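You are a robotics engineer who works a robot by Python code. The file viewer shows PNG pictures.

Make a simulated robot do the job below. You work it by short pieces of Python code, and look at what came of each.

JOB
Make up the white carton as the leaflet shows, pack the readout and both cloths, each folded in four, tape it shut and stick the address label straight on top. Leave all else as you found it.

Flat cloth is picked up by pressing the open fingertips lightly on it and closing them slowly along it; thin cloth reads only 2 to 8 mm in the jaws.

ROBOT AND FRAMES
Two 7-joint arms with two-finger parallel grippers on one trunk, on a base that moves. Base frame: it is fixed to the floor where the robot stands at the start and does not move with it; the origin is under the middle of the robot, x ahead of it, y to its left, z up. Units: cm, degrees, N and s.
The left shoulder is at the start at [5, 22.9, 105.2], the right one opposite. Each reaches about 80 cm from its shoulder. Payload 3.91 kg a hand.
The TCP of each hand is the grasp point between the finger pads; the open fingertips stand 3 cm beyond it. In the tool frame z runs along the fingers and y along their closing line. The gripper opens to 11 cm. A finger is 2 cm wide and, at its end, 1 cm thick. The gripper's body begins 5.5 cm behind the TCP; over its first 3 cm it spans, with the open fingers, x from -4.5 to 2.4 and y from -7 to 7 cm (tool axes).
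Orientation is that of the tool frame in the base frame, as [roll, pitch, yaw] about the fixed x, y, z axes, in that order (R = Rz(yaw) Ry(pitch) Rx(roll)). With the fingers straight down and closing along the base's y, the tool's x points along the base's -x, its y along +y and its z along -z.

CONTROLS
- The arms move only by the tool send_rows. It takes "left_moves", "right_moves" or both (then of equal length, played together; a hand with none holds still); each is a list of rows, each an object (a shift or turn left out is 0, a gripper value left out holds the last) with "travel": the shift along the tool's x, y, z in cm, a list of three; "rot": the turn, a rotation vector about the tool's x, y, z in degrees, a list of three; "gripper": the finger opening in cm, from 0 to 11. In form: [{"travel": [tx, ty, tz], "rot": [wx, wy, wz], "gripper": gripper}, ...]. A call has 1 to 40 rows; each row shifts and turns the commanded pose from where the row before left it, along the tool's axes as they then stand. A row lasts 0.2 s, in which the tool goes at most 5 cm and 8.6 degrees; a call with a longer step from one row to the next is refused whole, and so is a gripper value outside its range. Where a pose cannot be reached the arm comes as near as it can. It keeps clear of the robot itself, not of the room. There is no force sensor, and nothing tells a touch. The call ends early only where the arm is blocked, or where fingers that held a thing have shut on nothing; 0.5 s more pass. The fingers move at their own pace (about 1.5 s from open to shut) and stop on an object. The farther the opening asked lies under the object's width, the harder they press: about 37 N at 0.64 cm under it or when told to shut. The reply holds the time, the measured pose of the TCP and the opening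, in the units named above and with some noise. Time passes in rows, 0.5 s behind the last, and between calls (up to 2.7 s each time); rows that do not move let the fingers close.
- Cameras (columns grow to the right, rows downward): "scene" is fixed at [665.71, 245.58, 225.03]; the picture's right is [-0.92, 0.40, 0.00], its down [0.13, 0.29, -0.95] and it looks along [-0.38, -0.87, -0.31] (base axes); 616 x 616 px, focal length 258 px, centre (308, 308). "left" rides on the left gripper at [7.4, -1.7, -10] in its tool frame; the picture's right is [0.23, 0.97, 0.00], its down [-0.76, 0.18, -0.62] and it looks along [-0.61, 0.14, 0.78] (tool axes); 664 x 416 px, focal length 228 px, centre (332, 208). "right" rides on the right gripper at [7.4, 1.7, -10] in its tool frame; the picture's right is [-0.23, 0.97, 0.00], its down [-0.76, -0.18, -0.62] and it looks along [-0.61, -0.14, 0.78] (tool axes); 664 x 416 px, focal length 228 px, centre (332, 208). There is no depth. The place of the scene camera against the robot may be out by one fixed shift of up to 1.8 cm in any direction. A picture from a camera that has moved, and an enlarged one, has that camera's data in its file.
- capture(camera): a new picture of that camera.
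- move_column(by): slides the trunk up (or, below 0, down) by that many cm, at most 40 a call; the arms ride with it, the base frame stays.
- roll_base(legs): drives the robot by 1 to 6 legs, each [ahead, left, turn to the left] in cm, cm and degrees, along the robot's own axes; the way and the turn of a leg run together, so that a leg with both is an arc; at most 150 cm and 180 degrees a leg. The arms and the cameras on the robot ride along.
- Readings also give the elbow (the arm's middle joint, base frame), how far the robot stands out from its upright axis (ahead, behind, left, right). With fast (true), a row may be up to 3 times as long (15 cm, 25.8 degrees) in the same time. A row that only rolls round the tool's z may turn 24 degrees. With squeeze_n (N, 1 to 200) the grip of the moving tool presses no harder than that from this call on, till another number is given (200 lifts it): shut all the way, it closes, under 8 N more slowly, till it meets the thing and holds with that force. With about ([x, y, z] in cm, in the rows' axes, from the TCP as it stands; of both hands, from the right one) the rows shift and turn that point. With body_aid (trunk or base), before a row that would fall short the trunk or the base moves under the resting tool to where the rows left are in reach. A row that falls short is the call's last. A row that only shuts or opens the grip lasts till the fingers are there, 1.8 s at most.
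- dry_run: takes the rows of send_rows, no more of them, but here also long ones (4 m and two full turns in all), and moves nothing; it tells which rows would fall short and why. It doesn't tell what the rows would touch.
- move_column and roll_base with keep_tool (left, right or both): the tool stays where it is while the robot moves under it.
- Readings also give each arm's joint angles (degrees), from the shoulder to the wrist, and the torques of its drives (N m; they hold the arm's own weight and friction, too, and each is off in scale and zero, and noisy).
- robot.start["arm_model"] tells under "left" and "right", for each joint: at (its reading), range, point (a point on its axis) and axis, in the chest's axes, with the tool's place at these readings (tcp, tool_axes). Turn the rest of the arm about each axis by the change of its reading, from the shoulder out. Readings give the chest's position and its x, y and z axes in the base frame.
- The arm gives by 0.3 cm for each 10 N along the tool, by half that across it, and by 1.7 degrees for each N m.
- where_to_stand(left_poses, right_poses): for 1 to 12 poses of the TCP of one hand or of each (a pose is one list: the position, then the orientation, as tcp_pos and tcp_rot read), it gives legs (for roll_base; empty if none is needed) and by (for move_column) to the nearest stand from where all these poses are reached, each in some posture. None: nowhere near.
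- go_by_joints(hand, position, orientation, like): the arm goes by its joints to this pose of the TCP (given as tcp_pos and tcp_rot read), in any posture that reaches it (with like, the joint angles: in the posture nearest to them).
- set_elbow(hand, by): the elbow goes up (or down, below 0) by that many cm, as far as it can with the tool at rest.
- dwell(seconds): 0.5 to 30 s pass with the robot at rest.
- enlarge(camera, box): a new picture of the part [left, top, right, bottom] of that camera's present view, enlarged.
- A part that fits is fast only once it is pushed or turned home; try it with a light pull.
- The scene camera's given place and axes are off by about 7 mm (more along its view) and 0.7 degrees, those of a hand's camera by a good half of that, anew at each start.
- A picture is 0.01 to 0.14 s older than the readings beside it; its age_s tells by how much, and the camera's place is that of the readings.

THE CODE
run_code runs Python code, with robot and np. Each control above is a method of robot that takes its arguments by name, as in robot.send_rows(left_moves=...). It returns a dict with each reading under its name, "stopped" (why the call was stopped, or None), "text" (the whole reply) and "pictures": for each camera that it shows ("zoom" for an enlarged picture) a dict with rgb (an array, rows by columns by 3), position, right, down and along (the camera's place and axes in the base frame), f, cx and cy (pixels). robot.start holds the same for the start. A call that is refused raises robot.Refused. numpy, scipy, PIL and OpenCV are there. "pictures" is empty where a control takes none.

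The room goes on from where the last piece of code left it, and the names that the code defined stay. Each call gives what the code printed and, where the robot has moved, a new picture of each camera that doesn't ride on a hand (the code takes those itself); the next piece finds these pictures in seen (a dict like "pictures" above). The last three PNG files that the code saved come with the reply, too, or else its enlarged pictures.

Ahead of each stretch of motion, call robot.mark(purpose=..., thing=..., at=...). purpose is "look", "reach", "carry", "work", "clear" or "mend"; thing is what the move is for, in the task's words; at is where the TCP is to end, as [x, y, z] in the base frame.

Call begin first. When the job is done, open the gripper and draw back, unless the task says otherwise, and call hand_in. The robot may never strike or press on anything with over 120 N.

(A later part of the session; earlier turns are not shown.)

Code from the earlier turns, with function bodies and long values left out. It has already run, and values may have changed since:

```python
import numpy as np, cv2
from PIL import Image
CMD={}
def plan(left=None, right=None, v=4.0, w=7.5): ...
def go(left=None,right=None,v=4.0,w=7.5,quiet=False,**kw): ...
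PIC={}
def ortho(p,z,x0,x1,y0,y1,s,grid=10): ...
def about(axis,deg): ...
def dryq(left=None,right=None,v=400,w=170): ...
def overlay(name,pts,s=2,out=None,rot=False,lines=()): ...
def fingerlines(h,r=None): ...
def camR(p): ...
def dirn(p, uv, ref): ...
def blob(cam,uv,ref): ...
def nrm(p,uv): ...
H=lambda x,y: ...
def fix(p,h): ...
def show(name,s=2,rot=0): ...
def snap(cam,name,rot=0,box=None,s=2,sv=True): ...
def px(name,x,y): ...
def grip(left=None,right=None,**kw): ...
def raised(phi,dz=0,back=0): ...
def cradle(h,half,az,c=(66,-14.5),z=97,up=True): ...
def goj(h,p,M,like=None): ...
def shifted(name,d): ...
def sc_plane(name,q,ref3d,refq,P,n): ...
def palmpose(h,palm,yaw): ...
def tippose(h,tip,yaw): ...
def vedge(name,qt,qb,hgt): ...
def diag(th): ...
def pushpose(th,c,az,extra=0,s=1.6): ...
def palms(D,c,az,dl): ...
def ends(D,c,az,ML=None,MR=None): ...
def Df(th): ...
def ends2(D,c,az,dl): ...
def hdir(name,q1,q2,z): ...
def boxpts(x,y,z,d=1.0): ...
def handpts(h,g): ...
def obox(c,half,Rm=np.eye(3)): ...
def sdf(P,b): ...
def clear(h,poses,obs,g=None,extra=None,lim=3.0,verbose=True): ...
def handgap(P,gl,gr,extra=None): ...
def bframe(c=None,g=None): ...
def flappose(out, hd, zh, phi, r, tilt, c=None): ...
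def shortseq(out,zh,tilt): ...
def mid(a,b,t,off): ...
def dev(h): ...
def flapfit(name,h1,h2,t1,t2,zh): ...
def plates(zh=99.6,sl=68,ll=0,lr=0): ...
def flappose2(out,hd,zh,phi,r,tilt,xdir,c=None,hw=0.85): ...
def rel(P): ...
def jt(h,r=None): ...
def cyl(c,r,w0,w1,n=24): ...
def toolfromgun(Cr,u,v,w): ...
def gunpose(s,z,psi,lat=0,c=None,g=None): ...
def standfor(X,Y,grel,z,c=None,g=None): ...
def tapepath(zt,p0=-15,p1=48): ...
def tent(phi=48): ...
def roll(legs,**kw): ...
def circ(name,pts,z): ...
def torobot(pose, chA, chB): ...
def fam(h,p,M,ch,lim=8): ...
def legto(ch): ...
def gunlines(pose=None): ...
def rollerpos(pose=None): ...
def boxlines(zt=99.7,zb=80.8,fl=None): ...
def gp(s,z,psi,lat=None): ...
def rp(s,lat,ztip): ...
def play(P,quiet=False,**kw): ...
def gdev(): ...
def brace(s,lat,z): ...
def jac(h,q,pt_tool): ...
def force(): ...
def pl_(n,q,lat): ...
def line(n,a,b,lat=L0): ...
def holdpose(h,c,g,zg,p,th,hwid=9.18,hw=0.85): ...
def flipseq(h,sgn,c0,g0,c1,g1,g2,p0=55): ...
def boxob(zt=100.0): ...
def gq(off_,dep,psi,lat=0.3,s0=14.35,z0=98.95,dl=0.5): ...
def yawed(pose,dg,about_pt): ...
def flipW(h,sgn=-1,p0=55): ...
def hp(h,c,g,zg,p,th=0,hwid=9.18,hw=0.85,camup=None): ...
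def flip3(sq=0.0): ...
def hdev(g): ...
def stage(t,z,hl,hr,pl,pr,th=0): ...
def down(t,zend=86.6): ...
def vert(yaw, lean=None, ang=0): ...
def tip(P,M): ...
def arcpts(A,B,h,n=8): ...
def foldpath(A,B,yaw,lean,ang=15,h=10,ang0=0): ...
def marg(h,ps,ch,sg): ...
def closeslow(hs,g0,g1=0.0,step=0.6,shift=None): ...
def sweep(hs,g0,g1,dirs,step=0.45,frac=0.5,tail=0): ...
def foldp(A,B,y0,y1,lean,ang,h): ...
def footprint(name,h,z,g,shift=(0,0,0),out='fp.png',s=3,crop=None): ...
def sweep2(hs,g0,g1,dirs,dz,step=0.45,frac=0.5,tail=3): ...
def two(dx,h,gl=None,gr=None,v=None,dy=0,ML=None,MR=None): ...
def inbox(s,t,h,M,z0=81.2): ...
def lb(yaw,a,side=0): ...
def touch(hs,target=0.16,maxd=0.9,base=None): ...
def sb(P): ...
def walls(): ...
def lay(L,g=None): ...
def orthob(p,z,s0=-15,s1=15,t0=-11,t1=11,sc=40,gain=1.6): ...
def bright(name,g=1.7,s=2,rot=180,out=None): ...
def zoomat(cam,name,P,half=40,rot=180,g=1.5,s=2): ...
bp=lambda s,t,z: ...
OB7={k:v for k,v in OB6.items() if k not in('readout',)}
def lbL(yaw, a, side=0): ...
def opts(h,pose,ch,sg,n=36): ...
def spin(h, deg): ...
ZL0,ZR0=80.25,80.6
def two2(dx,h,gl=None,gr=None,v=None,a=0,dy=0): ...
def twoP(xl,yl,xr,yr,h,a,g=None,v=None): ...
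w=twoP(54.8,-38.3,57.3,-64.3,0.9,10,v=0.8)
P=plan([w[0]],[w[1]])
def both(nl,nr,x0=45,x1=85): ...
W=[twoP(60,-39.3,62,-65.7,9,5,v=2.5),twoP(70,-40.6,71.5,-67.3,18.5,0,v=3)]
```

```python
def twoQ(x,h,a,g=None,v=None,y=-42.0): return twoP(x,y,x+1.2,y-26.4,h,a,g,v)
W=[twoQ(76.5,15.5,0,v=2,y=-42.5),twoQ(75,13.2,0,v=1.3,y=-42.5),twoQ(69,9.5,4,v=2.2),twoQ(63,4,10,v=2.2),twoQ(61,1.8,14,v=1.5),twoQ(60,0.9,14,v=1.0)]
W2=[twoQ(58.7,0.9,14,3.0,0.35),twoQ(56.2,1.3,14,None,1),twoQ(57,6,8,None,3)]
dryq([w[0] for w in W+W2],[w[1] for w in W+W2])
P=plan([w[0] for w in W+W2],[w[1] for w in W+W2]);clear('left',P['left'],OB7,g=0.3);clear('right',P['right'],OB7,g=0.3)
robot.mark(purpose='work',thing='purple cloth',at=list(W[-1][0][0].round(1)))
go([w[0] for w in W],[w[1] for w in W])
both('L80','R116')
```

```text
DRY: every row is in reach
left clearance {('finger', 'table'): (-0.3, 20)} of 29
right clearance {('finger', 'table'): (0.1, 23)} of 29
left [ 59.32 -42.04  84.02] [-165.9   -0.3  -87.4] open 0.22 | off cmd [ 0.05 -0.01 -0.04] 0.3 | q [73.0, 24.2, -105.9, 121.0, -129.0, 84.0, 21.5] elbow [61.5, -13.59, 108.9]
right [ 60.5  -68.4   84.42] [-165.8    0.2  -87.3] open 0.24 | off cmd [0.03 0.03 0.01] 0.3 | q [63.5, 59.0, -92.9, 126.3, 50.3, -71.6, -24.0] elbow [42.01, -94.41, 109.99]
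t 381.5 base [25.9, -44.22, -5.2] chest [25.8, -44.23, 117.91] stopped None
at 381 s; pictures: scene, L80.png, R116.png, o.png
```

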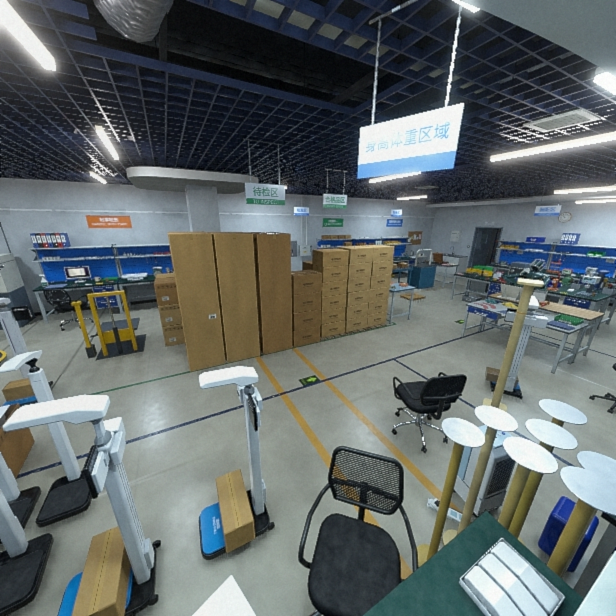

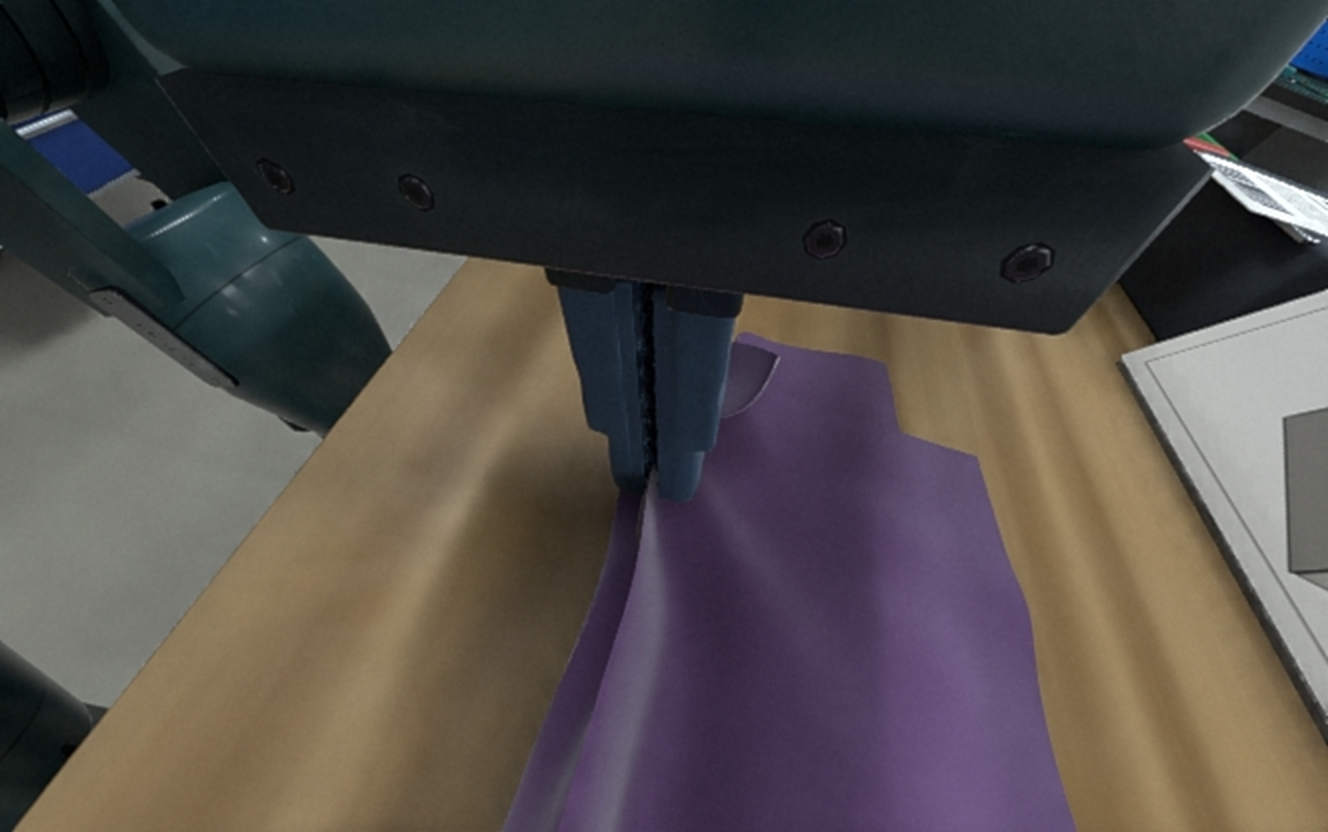

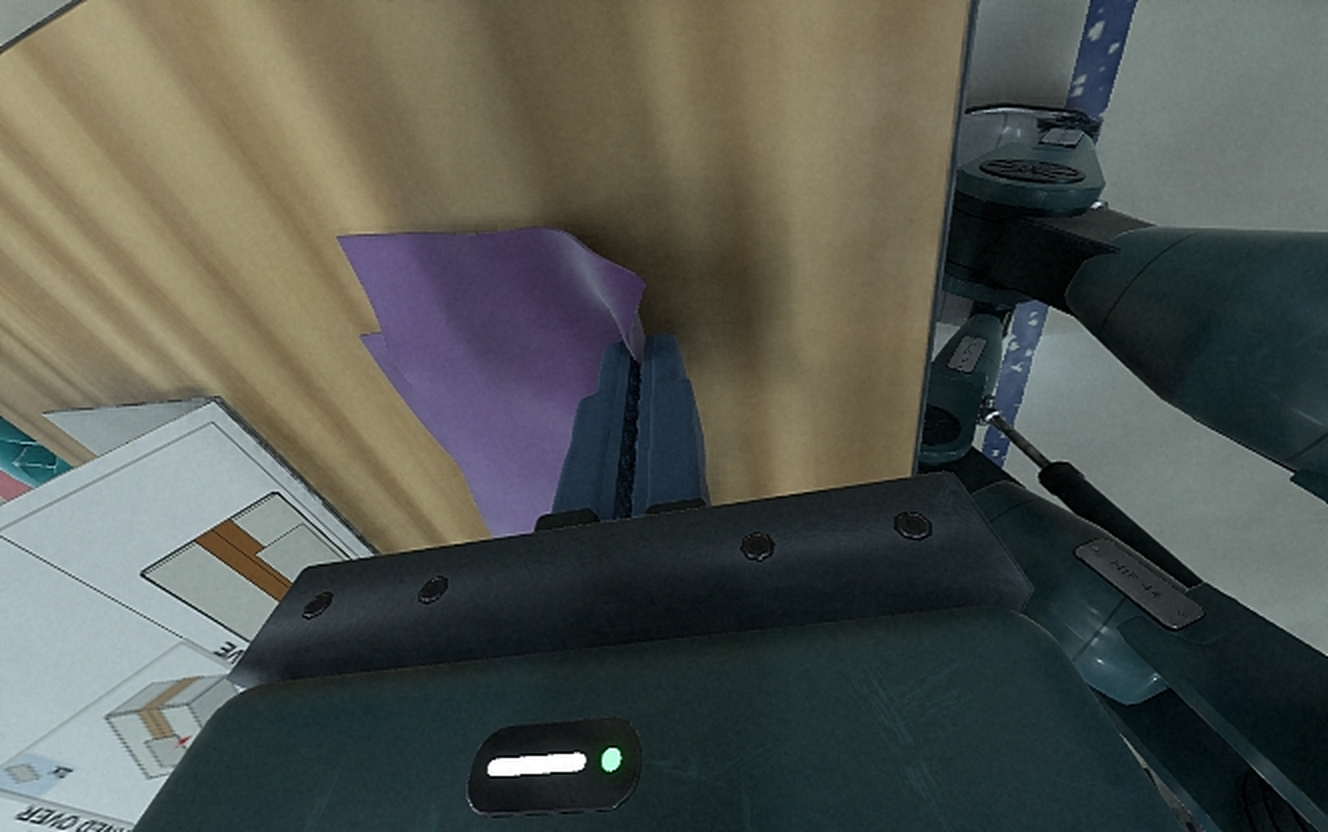

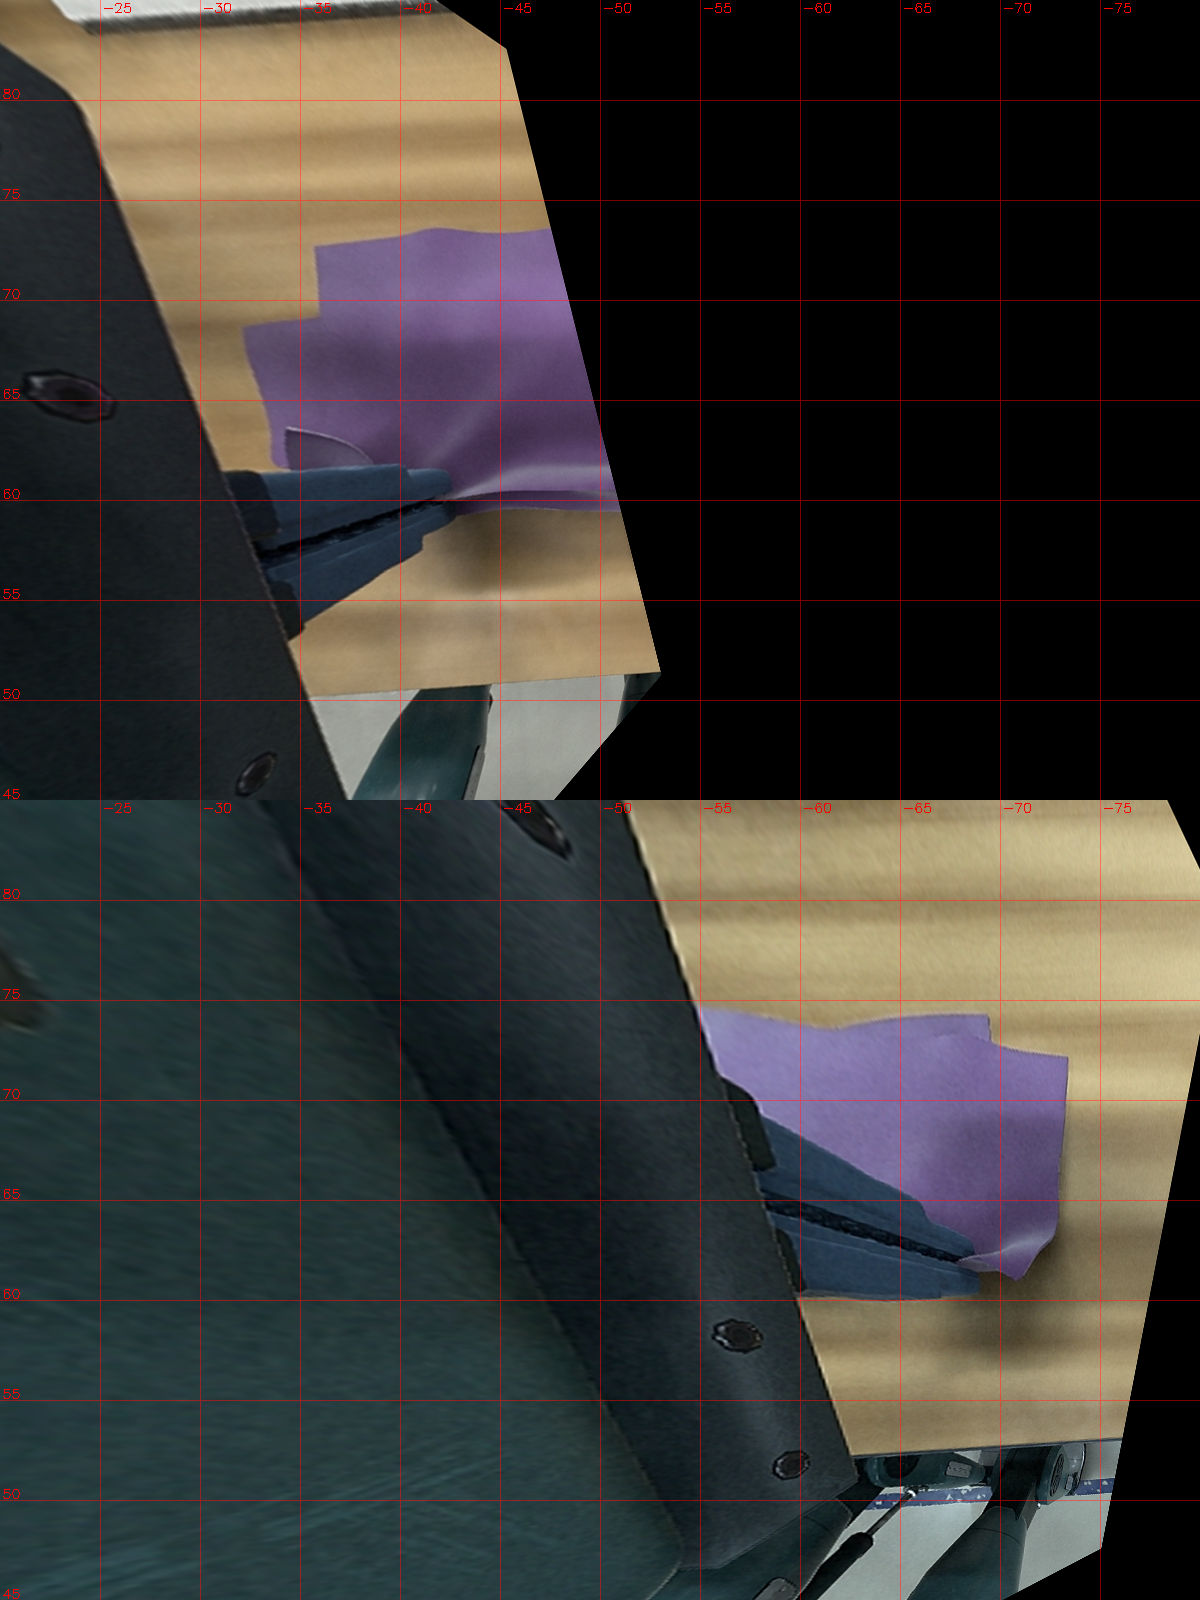

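```python
MLk=vert(-87,3,1.0);MRk=vert(-90,180,1.1)
WL=[w[0] for w in W2[:2]]+[tip([59,-41,ZL0+5],vert(-87,183,8))+(None,2.5),tip([70.3,-38.2,ZL0+3.5],MLk)+(3.2,3)]
WR=[w[1] for w in W2[:2]]+[tip([60,-69,ZR0+5],vert(-87,183,8))+(None,2.5),tip([69.1,-71.4,ZR0+3.5],MRk)+(3.7,3)]
dryq(WL,WR)
robot.mark(purpose='clear',thing='purple cloth',at=list(WL[1][0].round(1)))
go(WL[:2],WR[:2],quiet=True)
robot.mark(purpose='mend',thing='purple cloth',at=[70.3,-38.2,83.3])
go(WL[2:],WR[2:])
both('L81','R117')
```

```text
DRY: every row is in reach
left [ 70.35 -38.25  86.74] [178.9  -0.2 -87. ] open 3.04 | off cmd [-0.   -0.05 -0.01] 0.2 | q [77.6, 30.8, -96.3, 98.3, -101.4, 79.3, -12.5] elbow [61.1, -10.31, 111.7]
right [ 69.09 -71.42  87.06] [-179.1    0.2  -90. ] open 3.74 | off cmd [ 0.05 -0.02 -0.04] 0.3 | q [72.2, 49.5, -88.1, 100.6, 75.9, -80.0, -43.3] elbow [47.11, -91.6, 111.29]
t 385.1 base [25.9, -44.22, -5.2] chest [25.78, -44.2, 117.87] stopped None
at 385 s; pictures: scene, L81.png, R117.png, o.png
```

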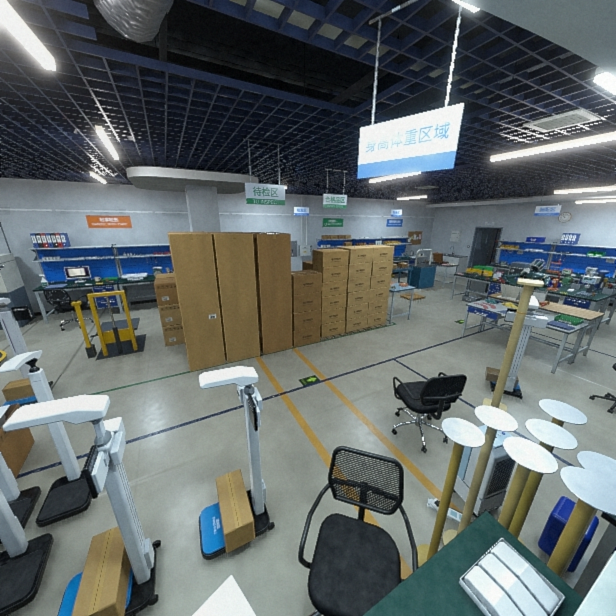

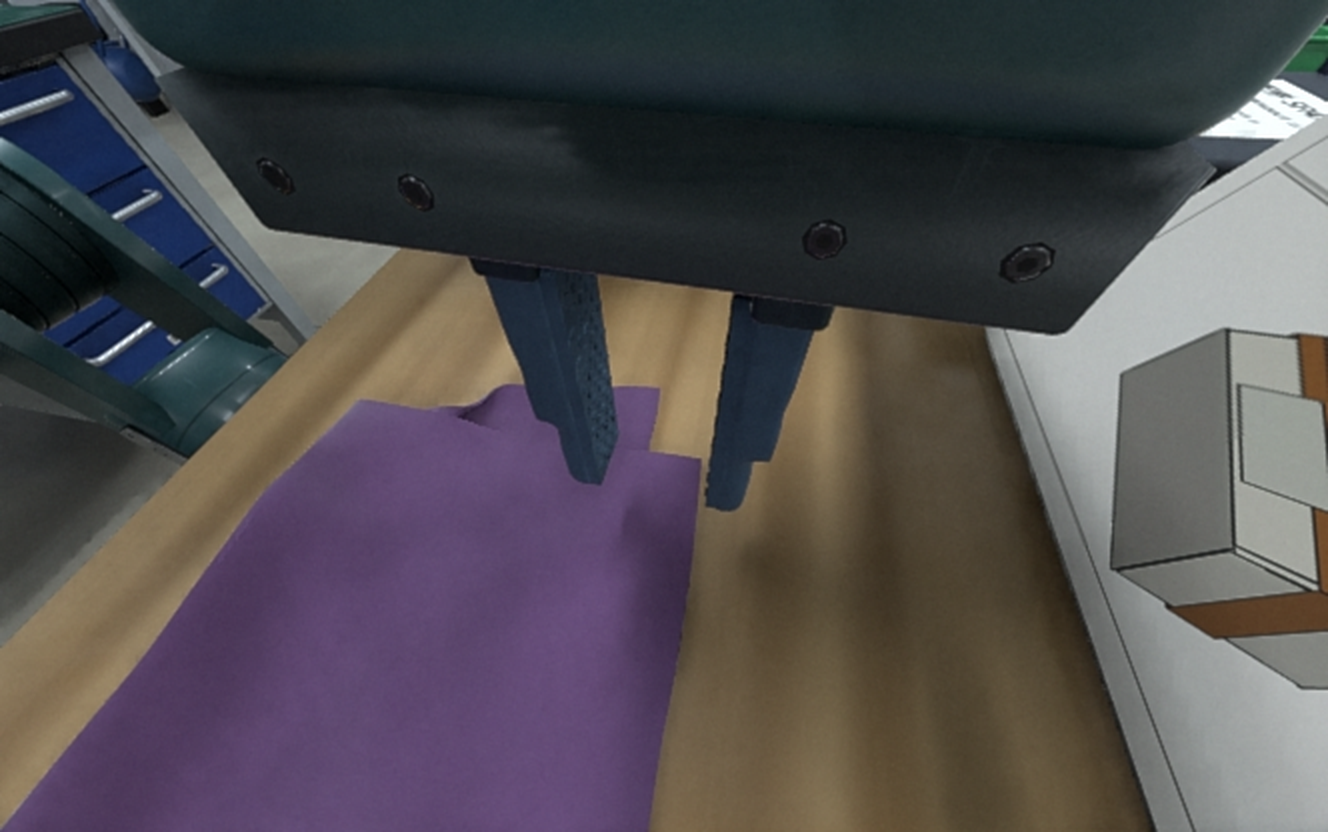

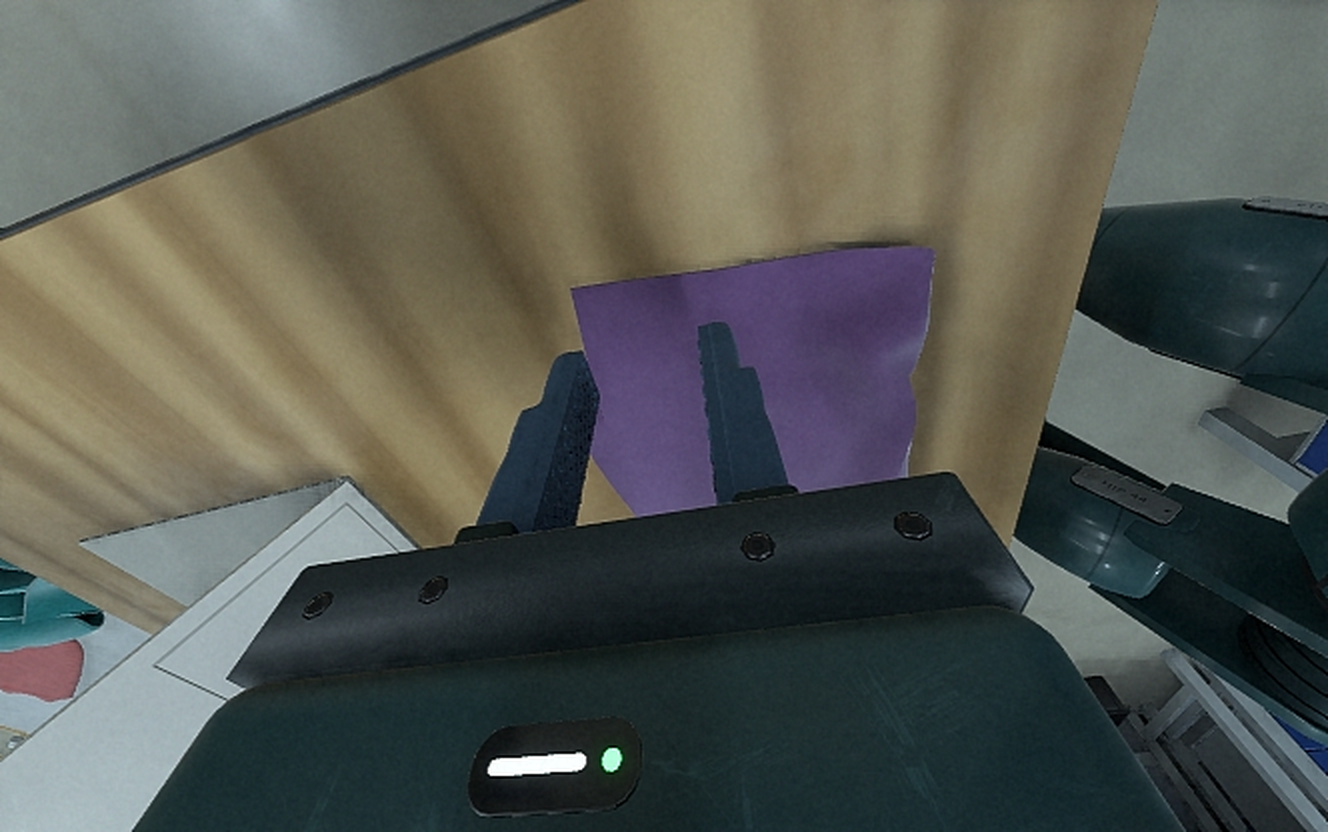

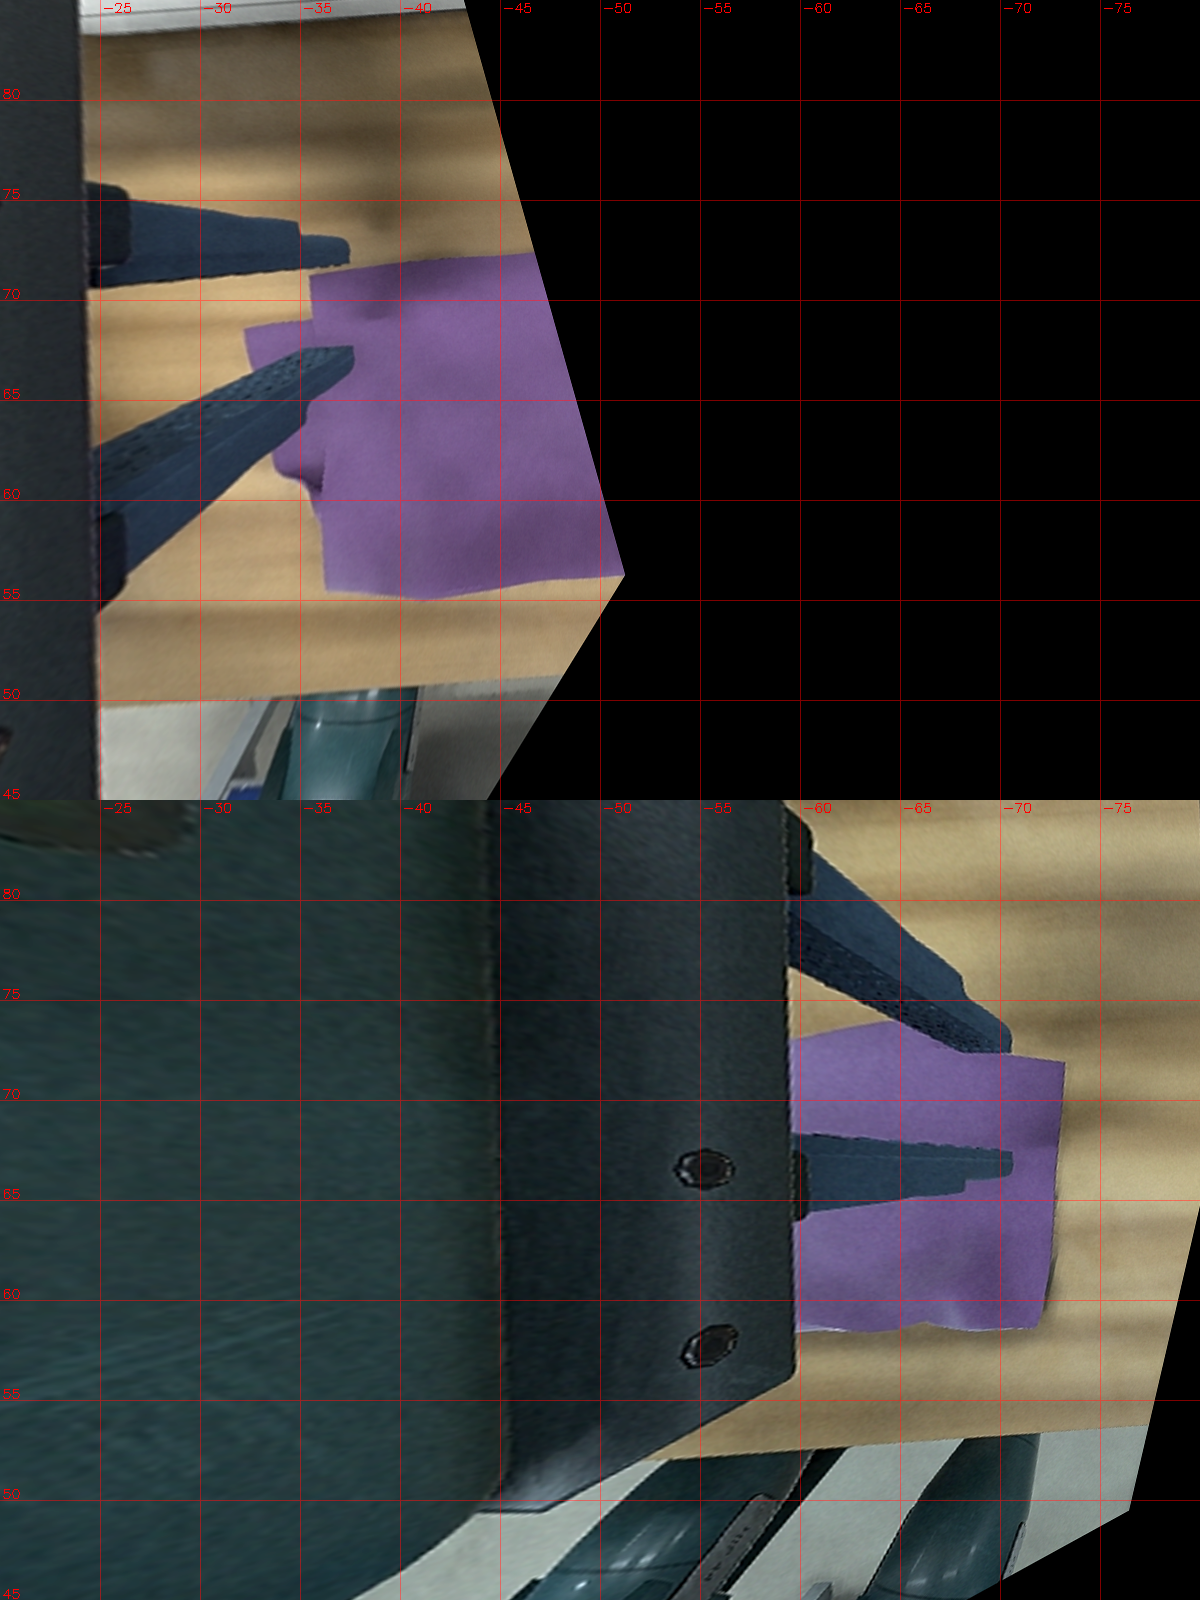

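```python
MLk=vert(-84,186,3);MRk=vert(-90,180,4)
go([tip([72.5,-37.6,ZL0+2.0],MLk)+(None,2)],[tip([75.8,-68.2,ZR0+2.0],MRk)+(None,2.5)])
snap('left','L82',rot=180,s=2,sv=False);snap('right','R118',rot=0,s=2,sv=False)
footprint('L82','left',80.4,3.04,out='fpL.png',s=5,crop=(240,110,480,260));footprint('R118','right',80.7,3.74,out='fpR.png',s=5,crop=(260,90,500,240))
```

```text
left [ 72.36 -37.61  85.21] [-177.    -0.2  -83.9] open 3.04 | off cmd [ 0.02  0.01 -0.04] 0.2 | q [76.6, 30.8, -97.3, 96.2, -106.3, 76.6, -10.2] elbow [60.99, -10.29, 111.19]
right [ 75.58 -68.21  85.59] [-175.9    0.1  -90. ] open 3.74 | off cmd [-0.01 -0.01 -0.  ] 0.1 | q [73.0, 37.7, -89.0, 85.6, 74.3, -76.6, -45.8] elbow [51.5, -87.1, 110.31]
t 386.2 base [25.9, -44.22, -5.2] chest [25.8, -44.2, 117.84] stopped None
at 386 s; pictures: scene, fpL.png, fpR.png
```

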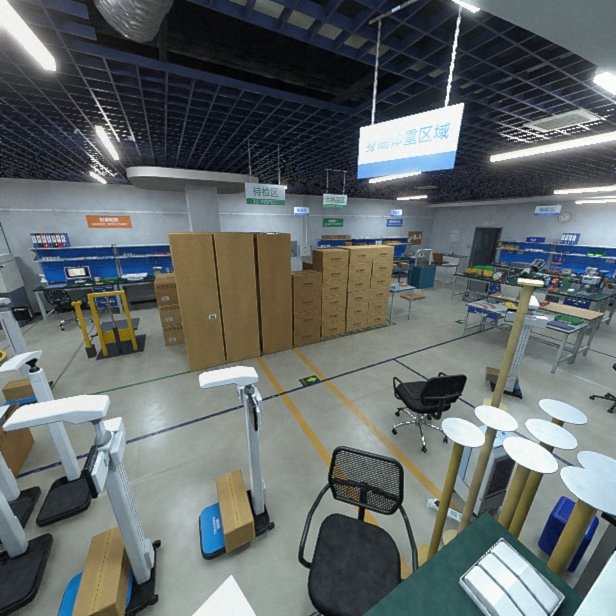

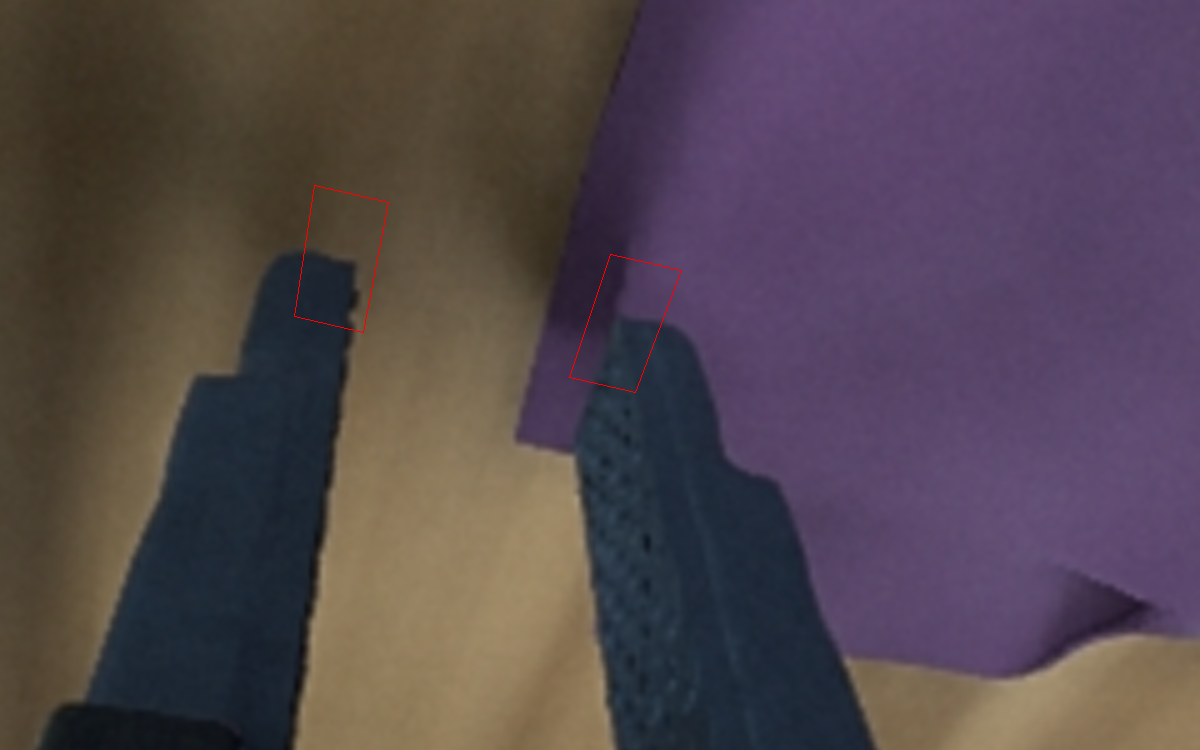

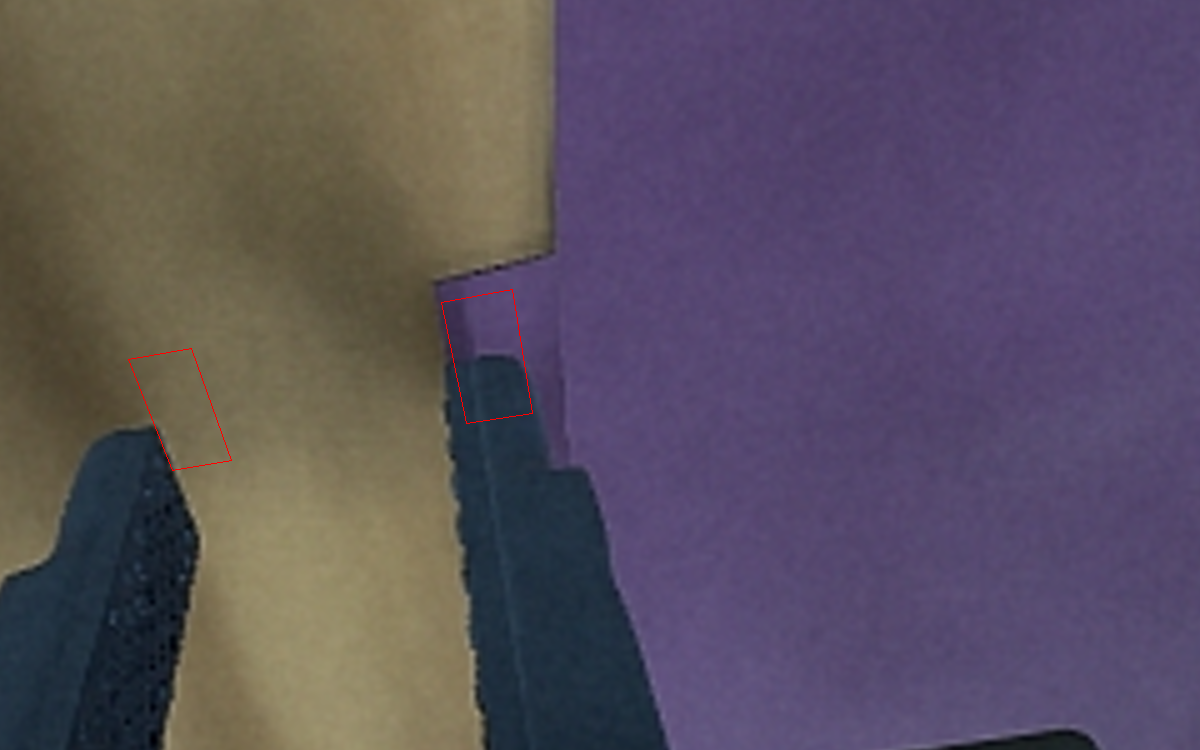

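```python
go([tip([72.75,-37.6,80.28],MLk)+(None,0.7)],[tip([75.8,-68.2,80.68],MRk)+(None,0.7)],quiet=True)
touch(['left','right'],target=0.12)
p=CMD['left'][0].copy()
go([(p+[-0.5,3.6,0],MLk,None,0.7)])
both('L83','R119')
```

```text
left [ 72.17 -34.09  83.44] [-176.9   -0.4  -83.9] open 3.01 | off cmd [ 0.08 -0.07  0.16] 0.4 | q [74.8, 36.2, -98.3, 98.1, -108.0, 73.8, -13.0] elbow [59.59, -7.61, 110.7]
right [ 75.61 -68.12  83.88] [-175.9    0.2  -90. ] open 3.74 | off cmd [0.02 0.08 0.21] 0.2 | q [71.2, 36.9, -89.3, 83.8, 73.3, -74.9, -46.4] elbow [51.61, -86.71, 109.5]
t 388.8 base [25.9, -44.22, -5.2] chest [25.77, -44.22, 117.85] stopped None
at 389 s; pictures: scene, L83.png, R119.png, o.png
```

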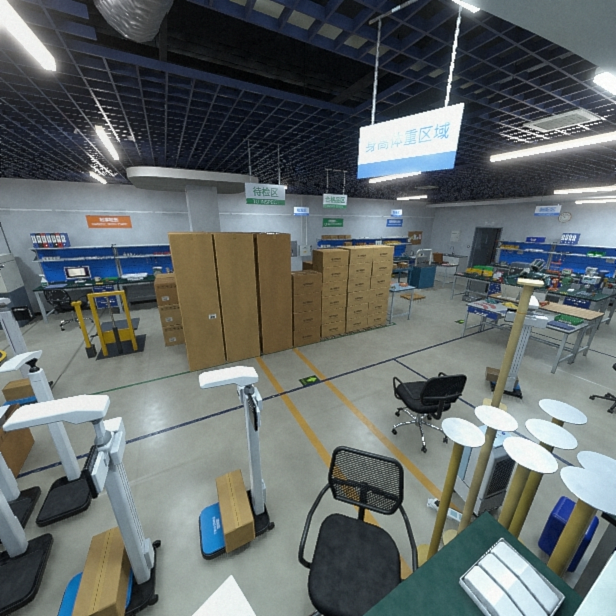

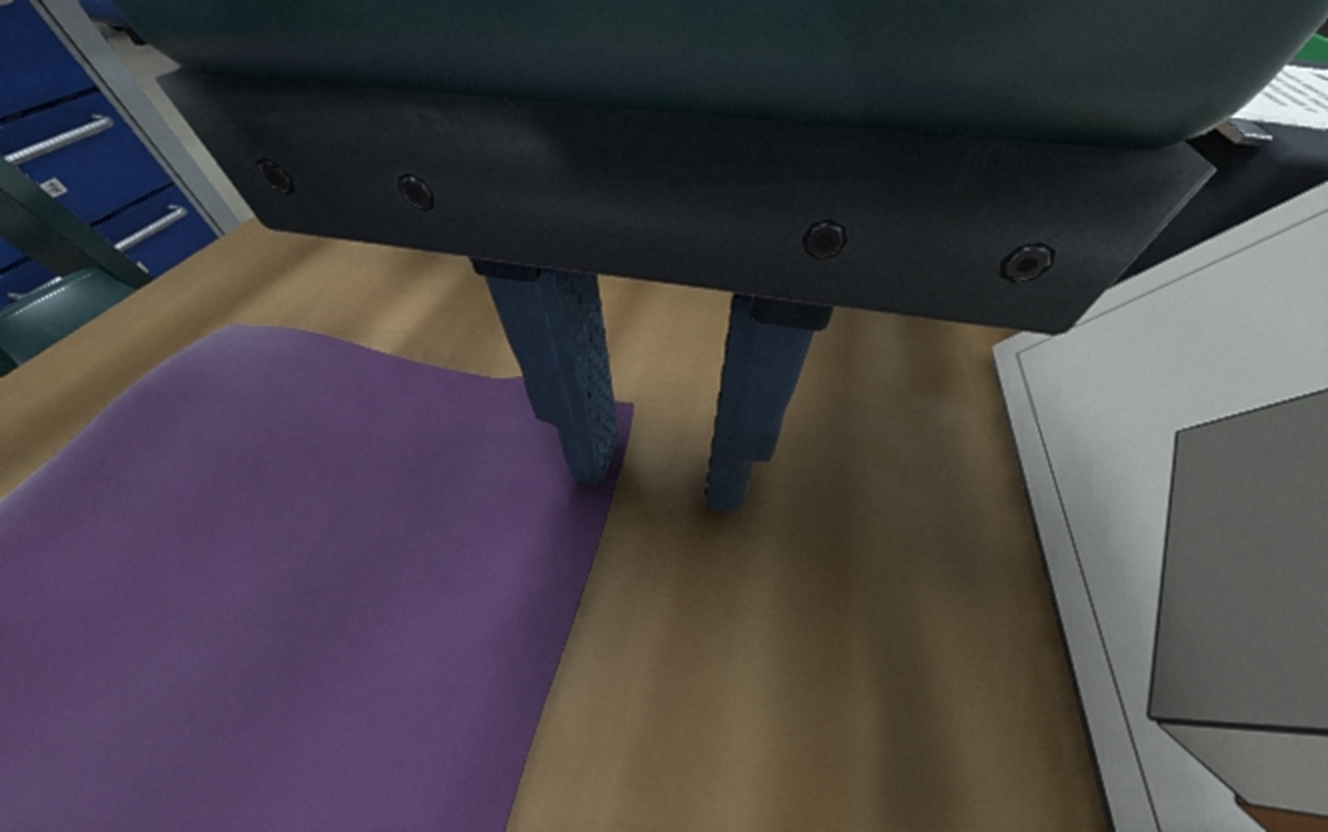

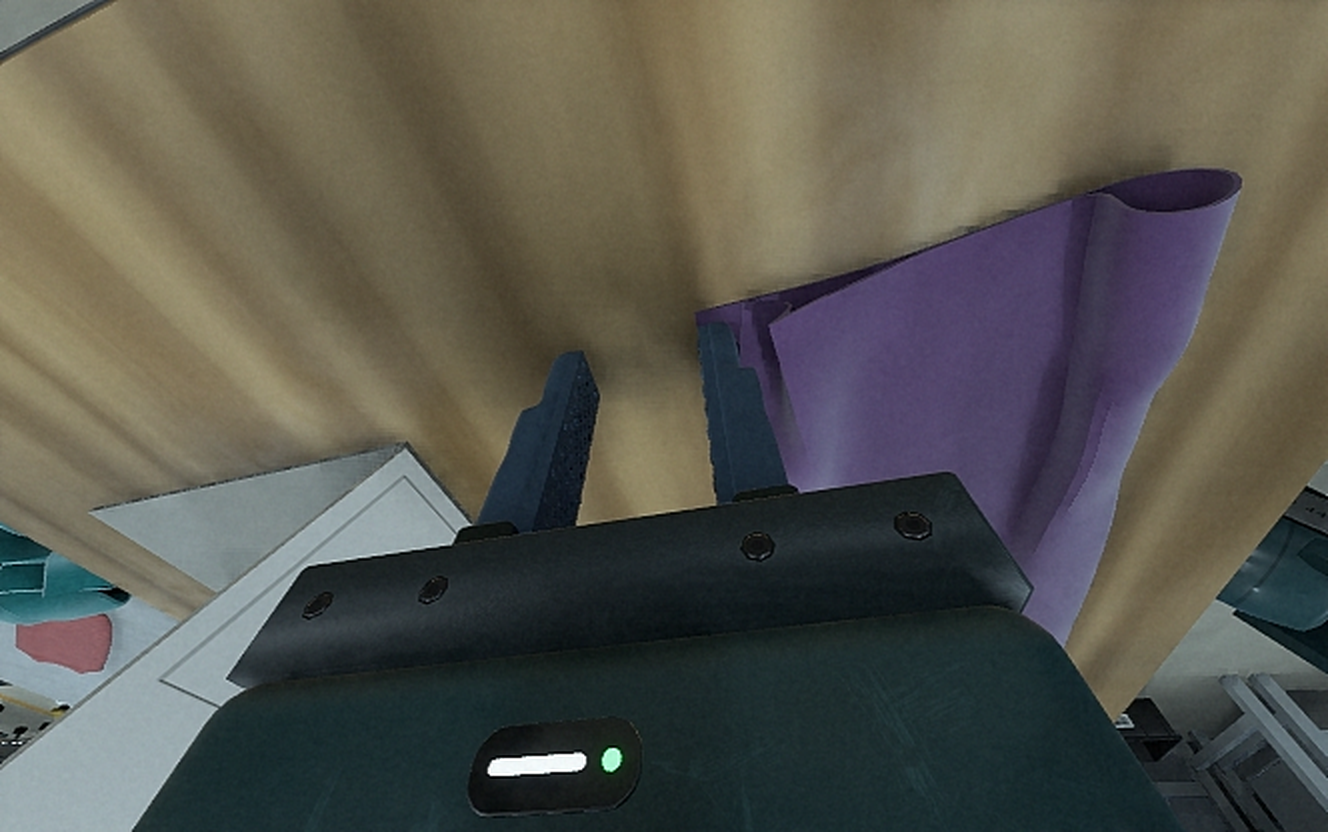

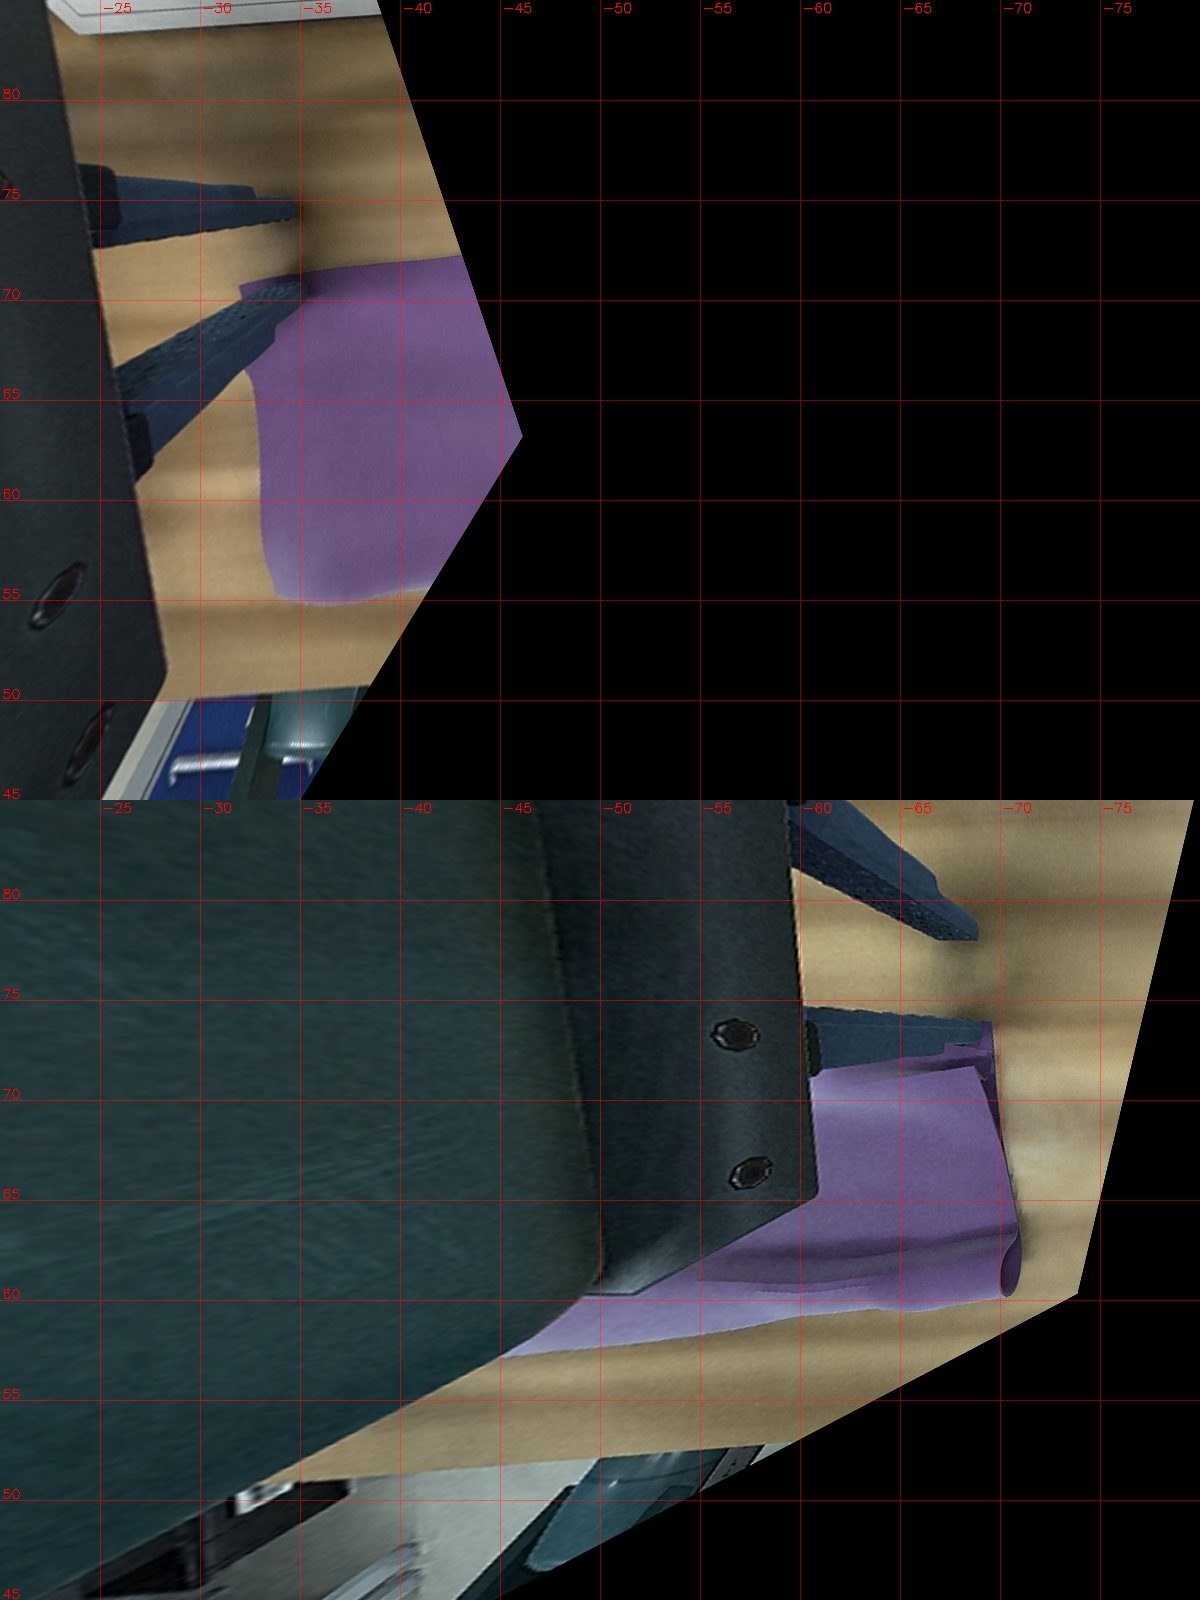

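```python
MLm=vert(7)
WL=[tip([72.25,-34.0,ZL0+3],MLk)+(None,1.5),tip([63.5,-51.5,ZL0+7],MLm)+(6.4,3)]
WR=[tip([75.8,-68.2,ZR0+3],MRk)+(None,1.5),tip([66,-76,ZR0+16],vert(-90,-90,20))+(None,3)]
dryq(WL+[tip([63.5,-51.5,ZL0],MLm)+(None,),tip([63.5,-51.5,ZL0+21],MLm)+(None,)],WR);P=plan(WL,WR);clear('left',P['left'],OB7);clear('right',P['right'],OB7);handgap(P,6.4,3.7)
robot.mark(purpose='reach',thing='purple cloth',at=[63.5,-51.5,83.3])
go(WL,WR)
snap('left','L84',rot=180,s=2);snap('right','R120',rot=0,s=2)
Image.fromarray(np.clip(ortho(PIC['L84'],80.5,45,80,-78,-24,24,5)*1.3,0,255).astype(np.uint8)).save('o.png')
```

```text
DRY: every row is in reach
left clearance {('finger', 'table'): (0.8, 0)} of 15
right clearance {('finger', 'table'): (1.1, 0)} of 15
hand to hand (16.3, 14)
left [ 63.54 -51.52  90.22] [-179.9   -0.1    7.1] open 6.42 | off cmd [ 0.04 -0.02 -0.03] 0.2 | q [73.7, 9.6, -88.3, 96.8, -106.1, 91.0, 99.3] elbow [62.8, -21.5, 109.3]
right [ 65.98 -77.03  99.37] [-179.8   19.8  -90.1] open 3.74 | off cmd [-0.02 -0.   -0.05] 0.3 | q [75.9, 68.2, -73.9, 104.4, 102.8, -84.1, -60.2] elbow [39.02, -96.7, 115.19]
t 392.6 base [25.9, -44.22, -5.2] chest [25.81, -44.24, 117.96] stopped None
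at 393 s; pictures: scene, L84.png, R120.png, o.png
```

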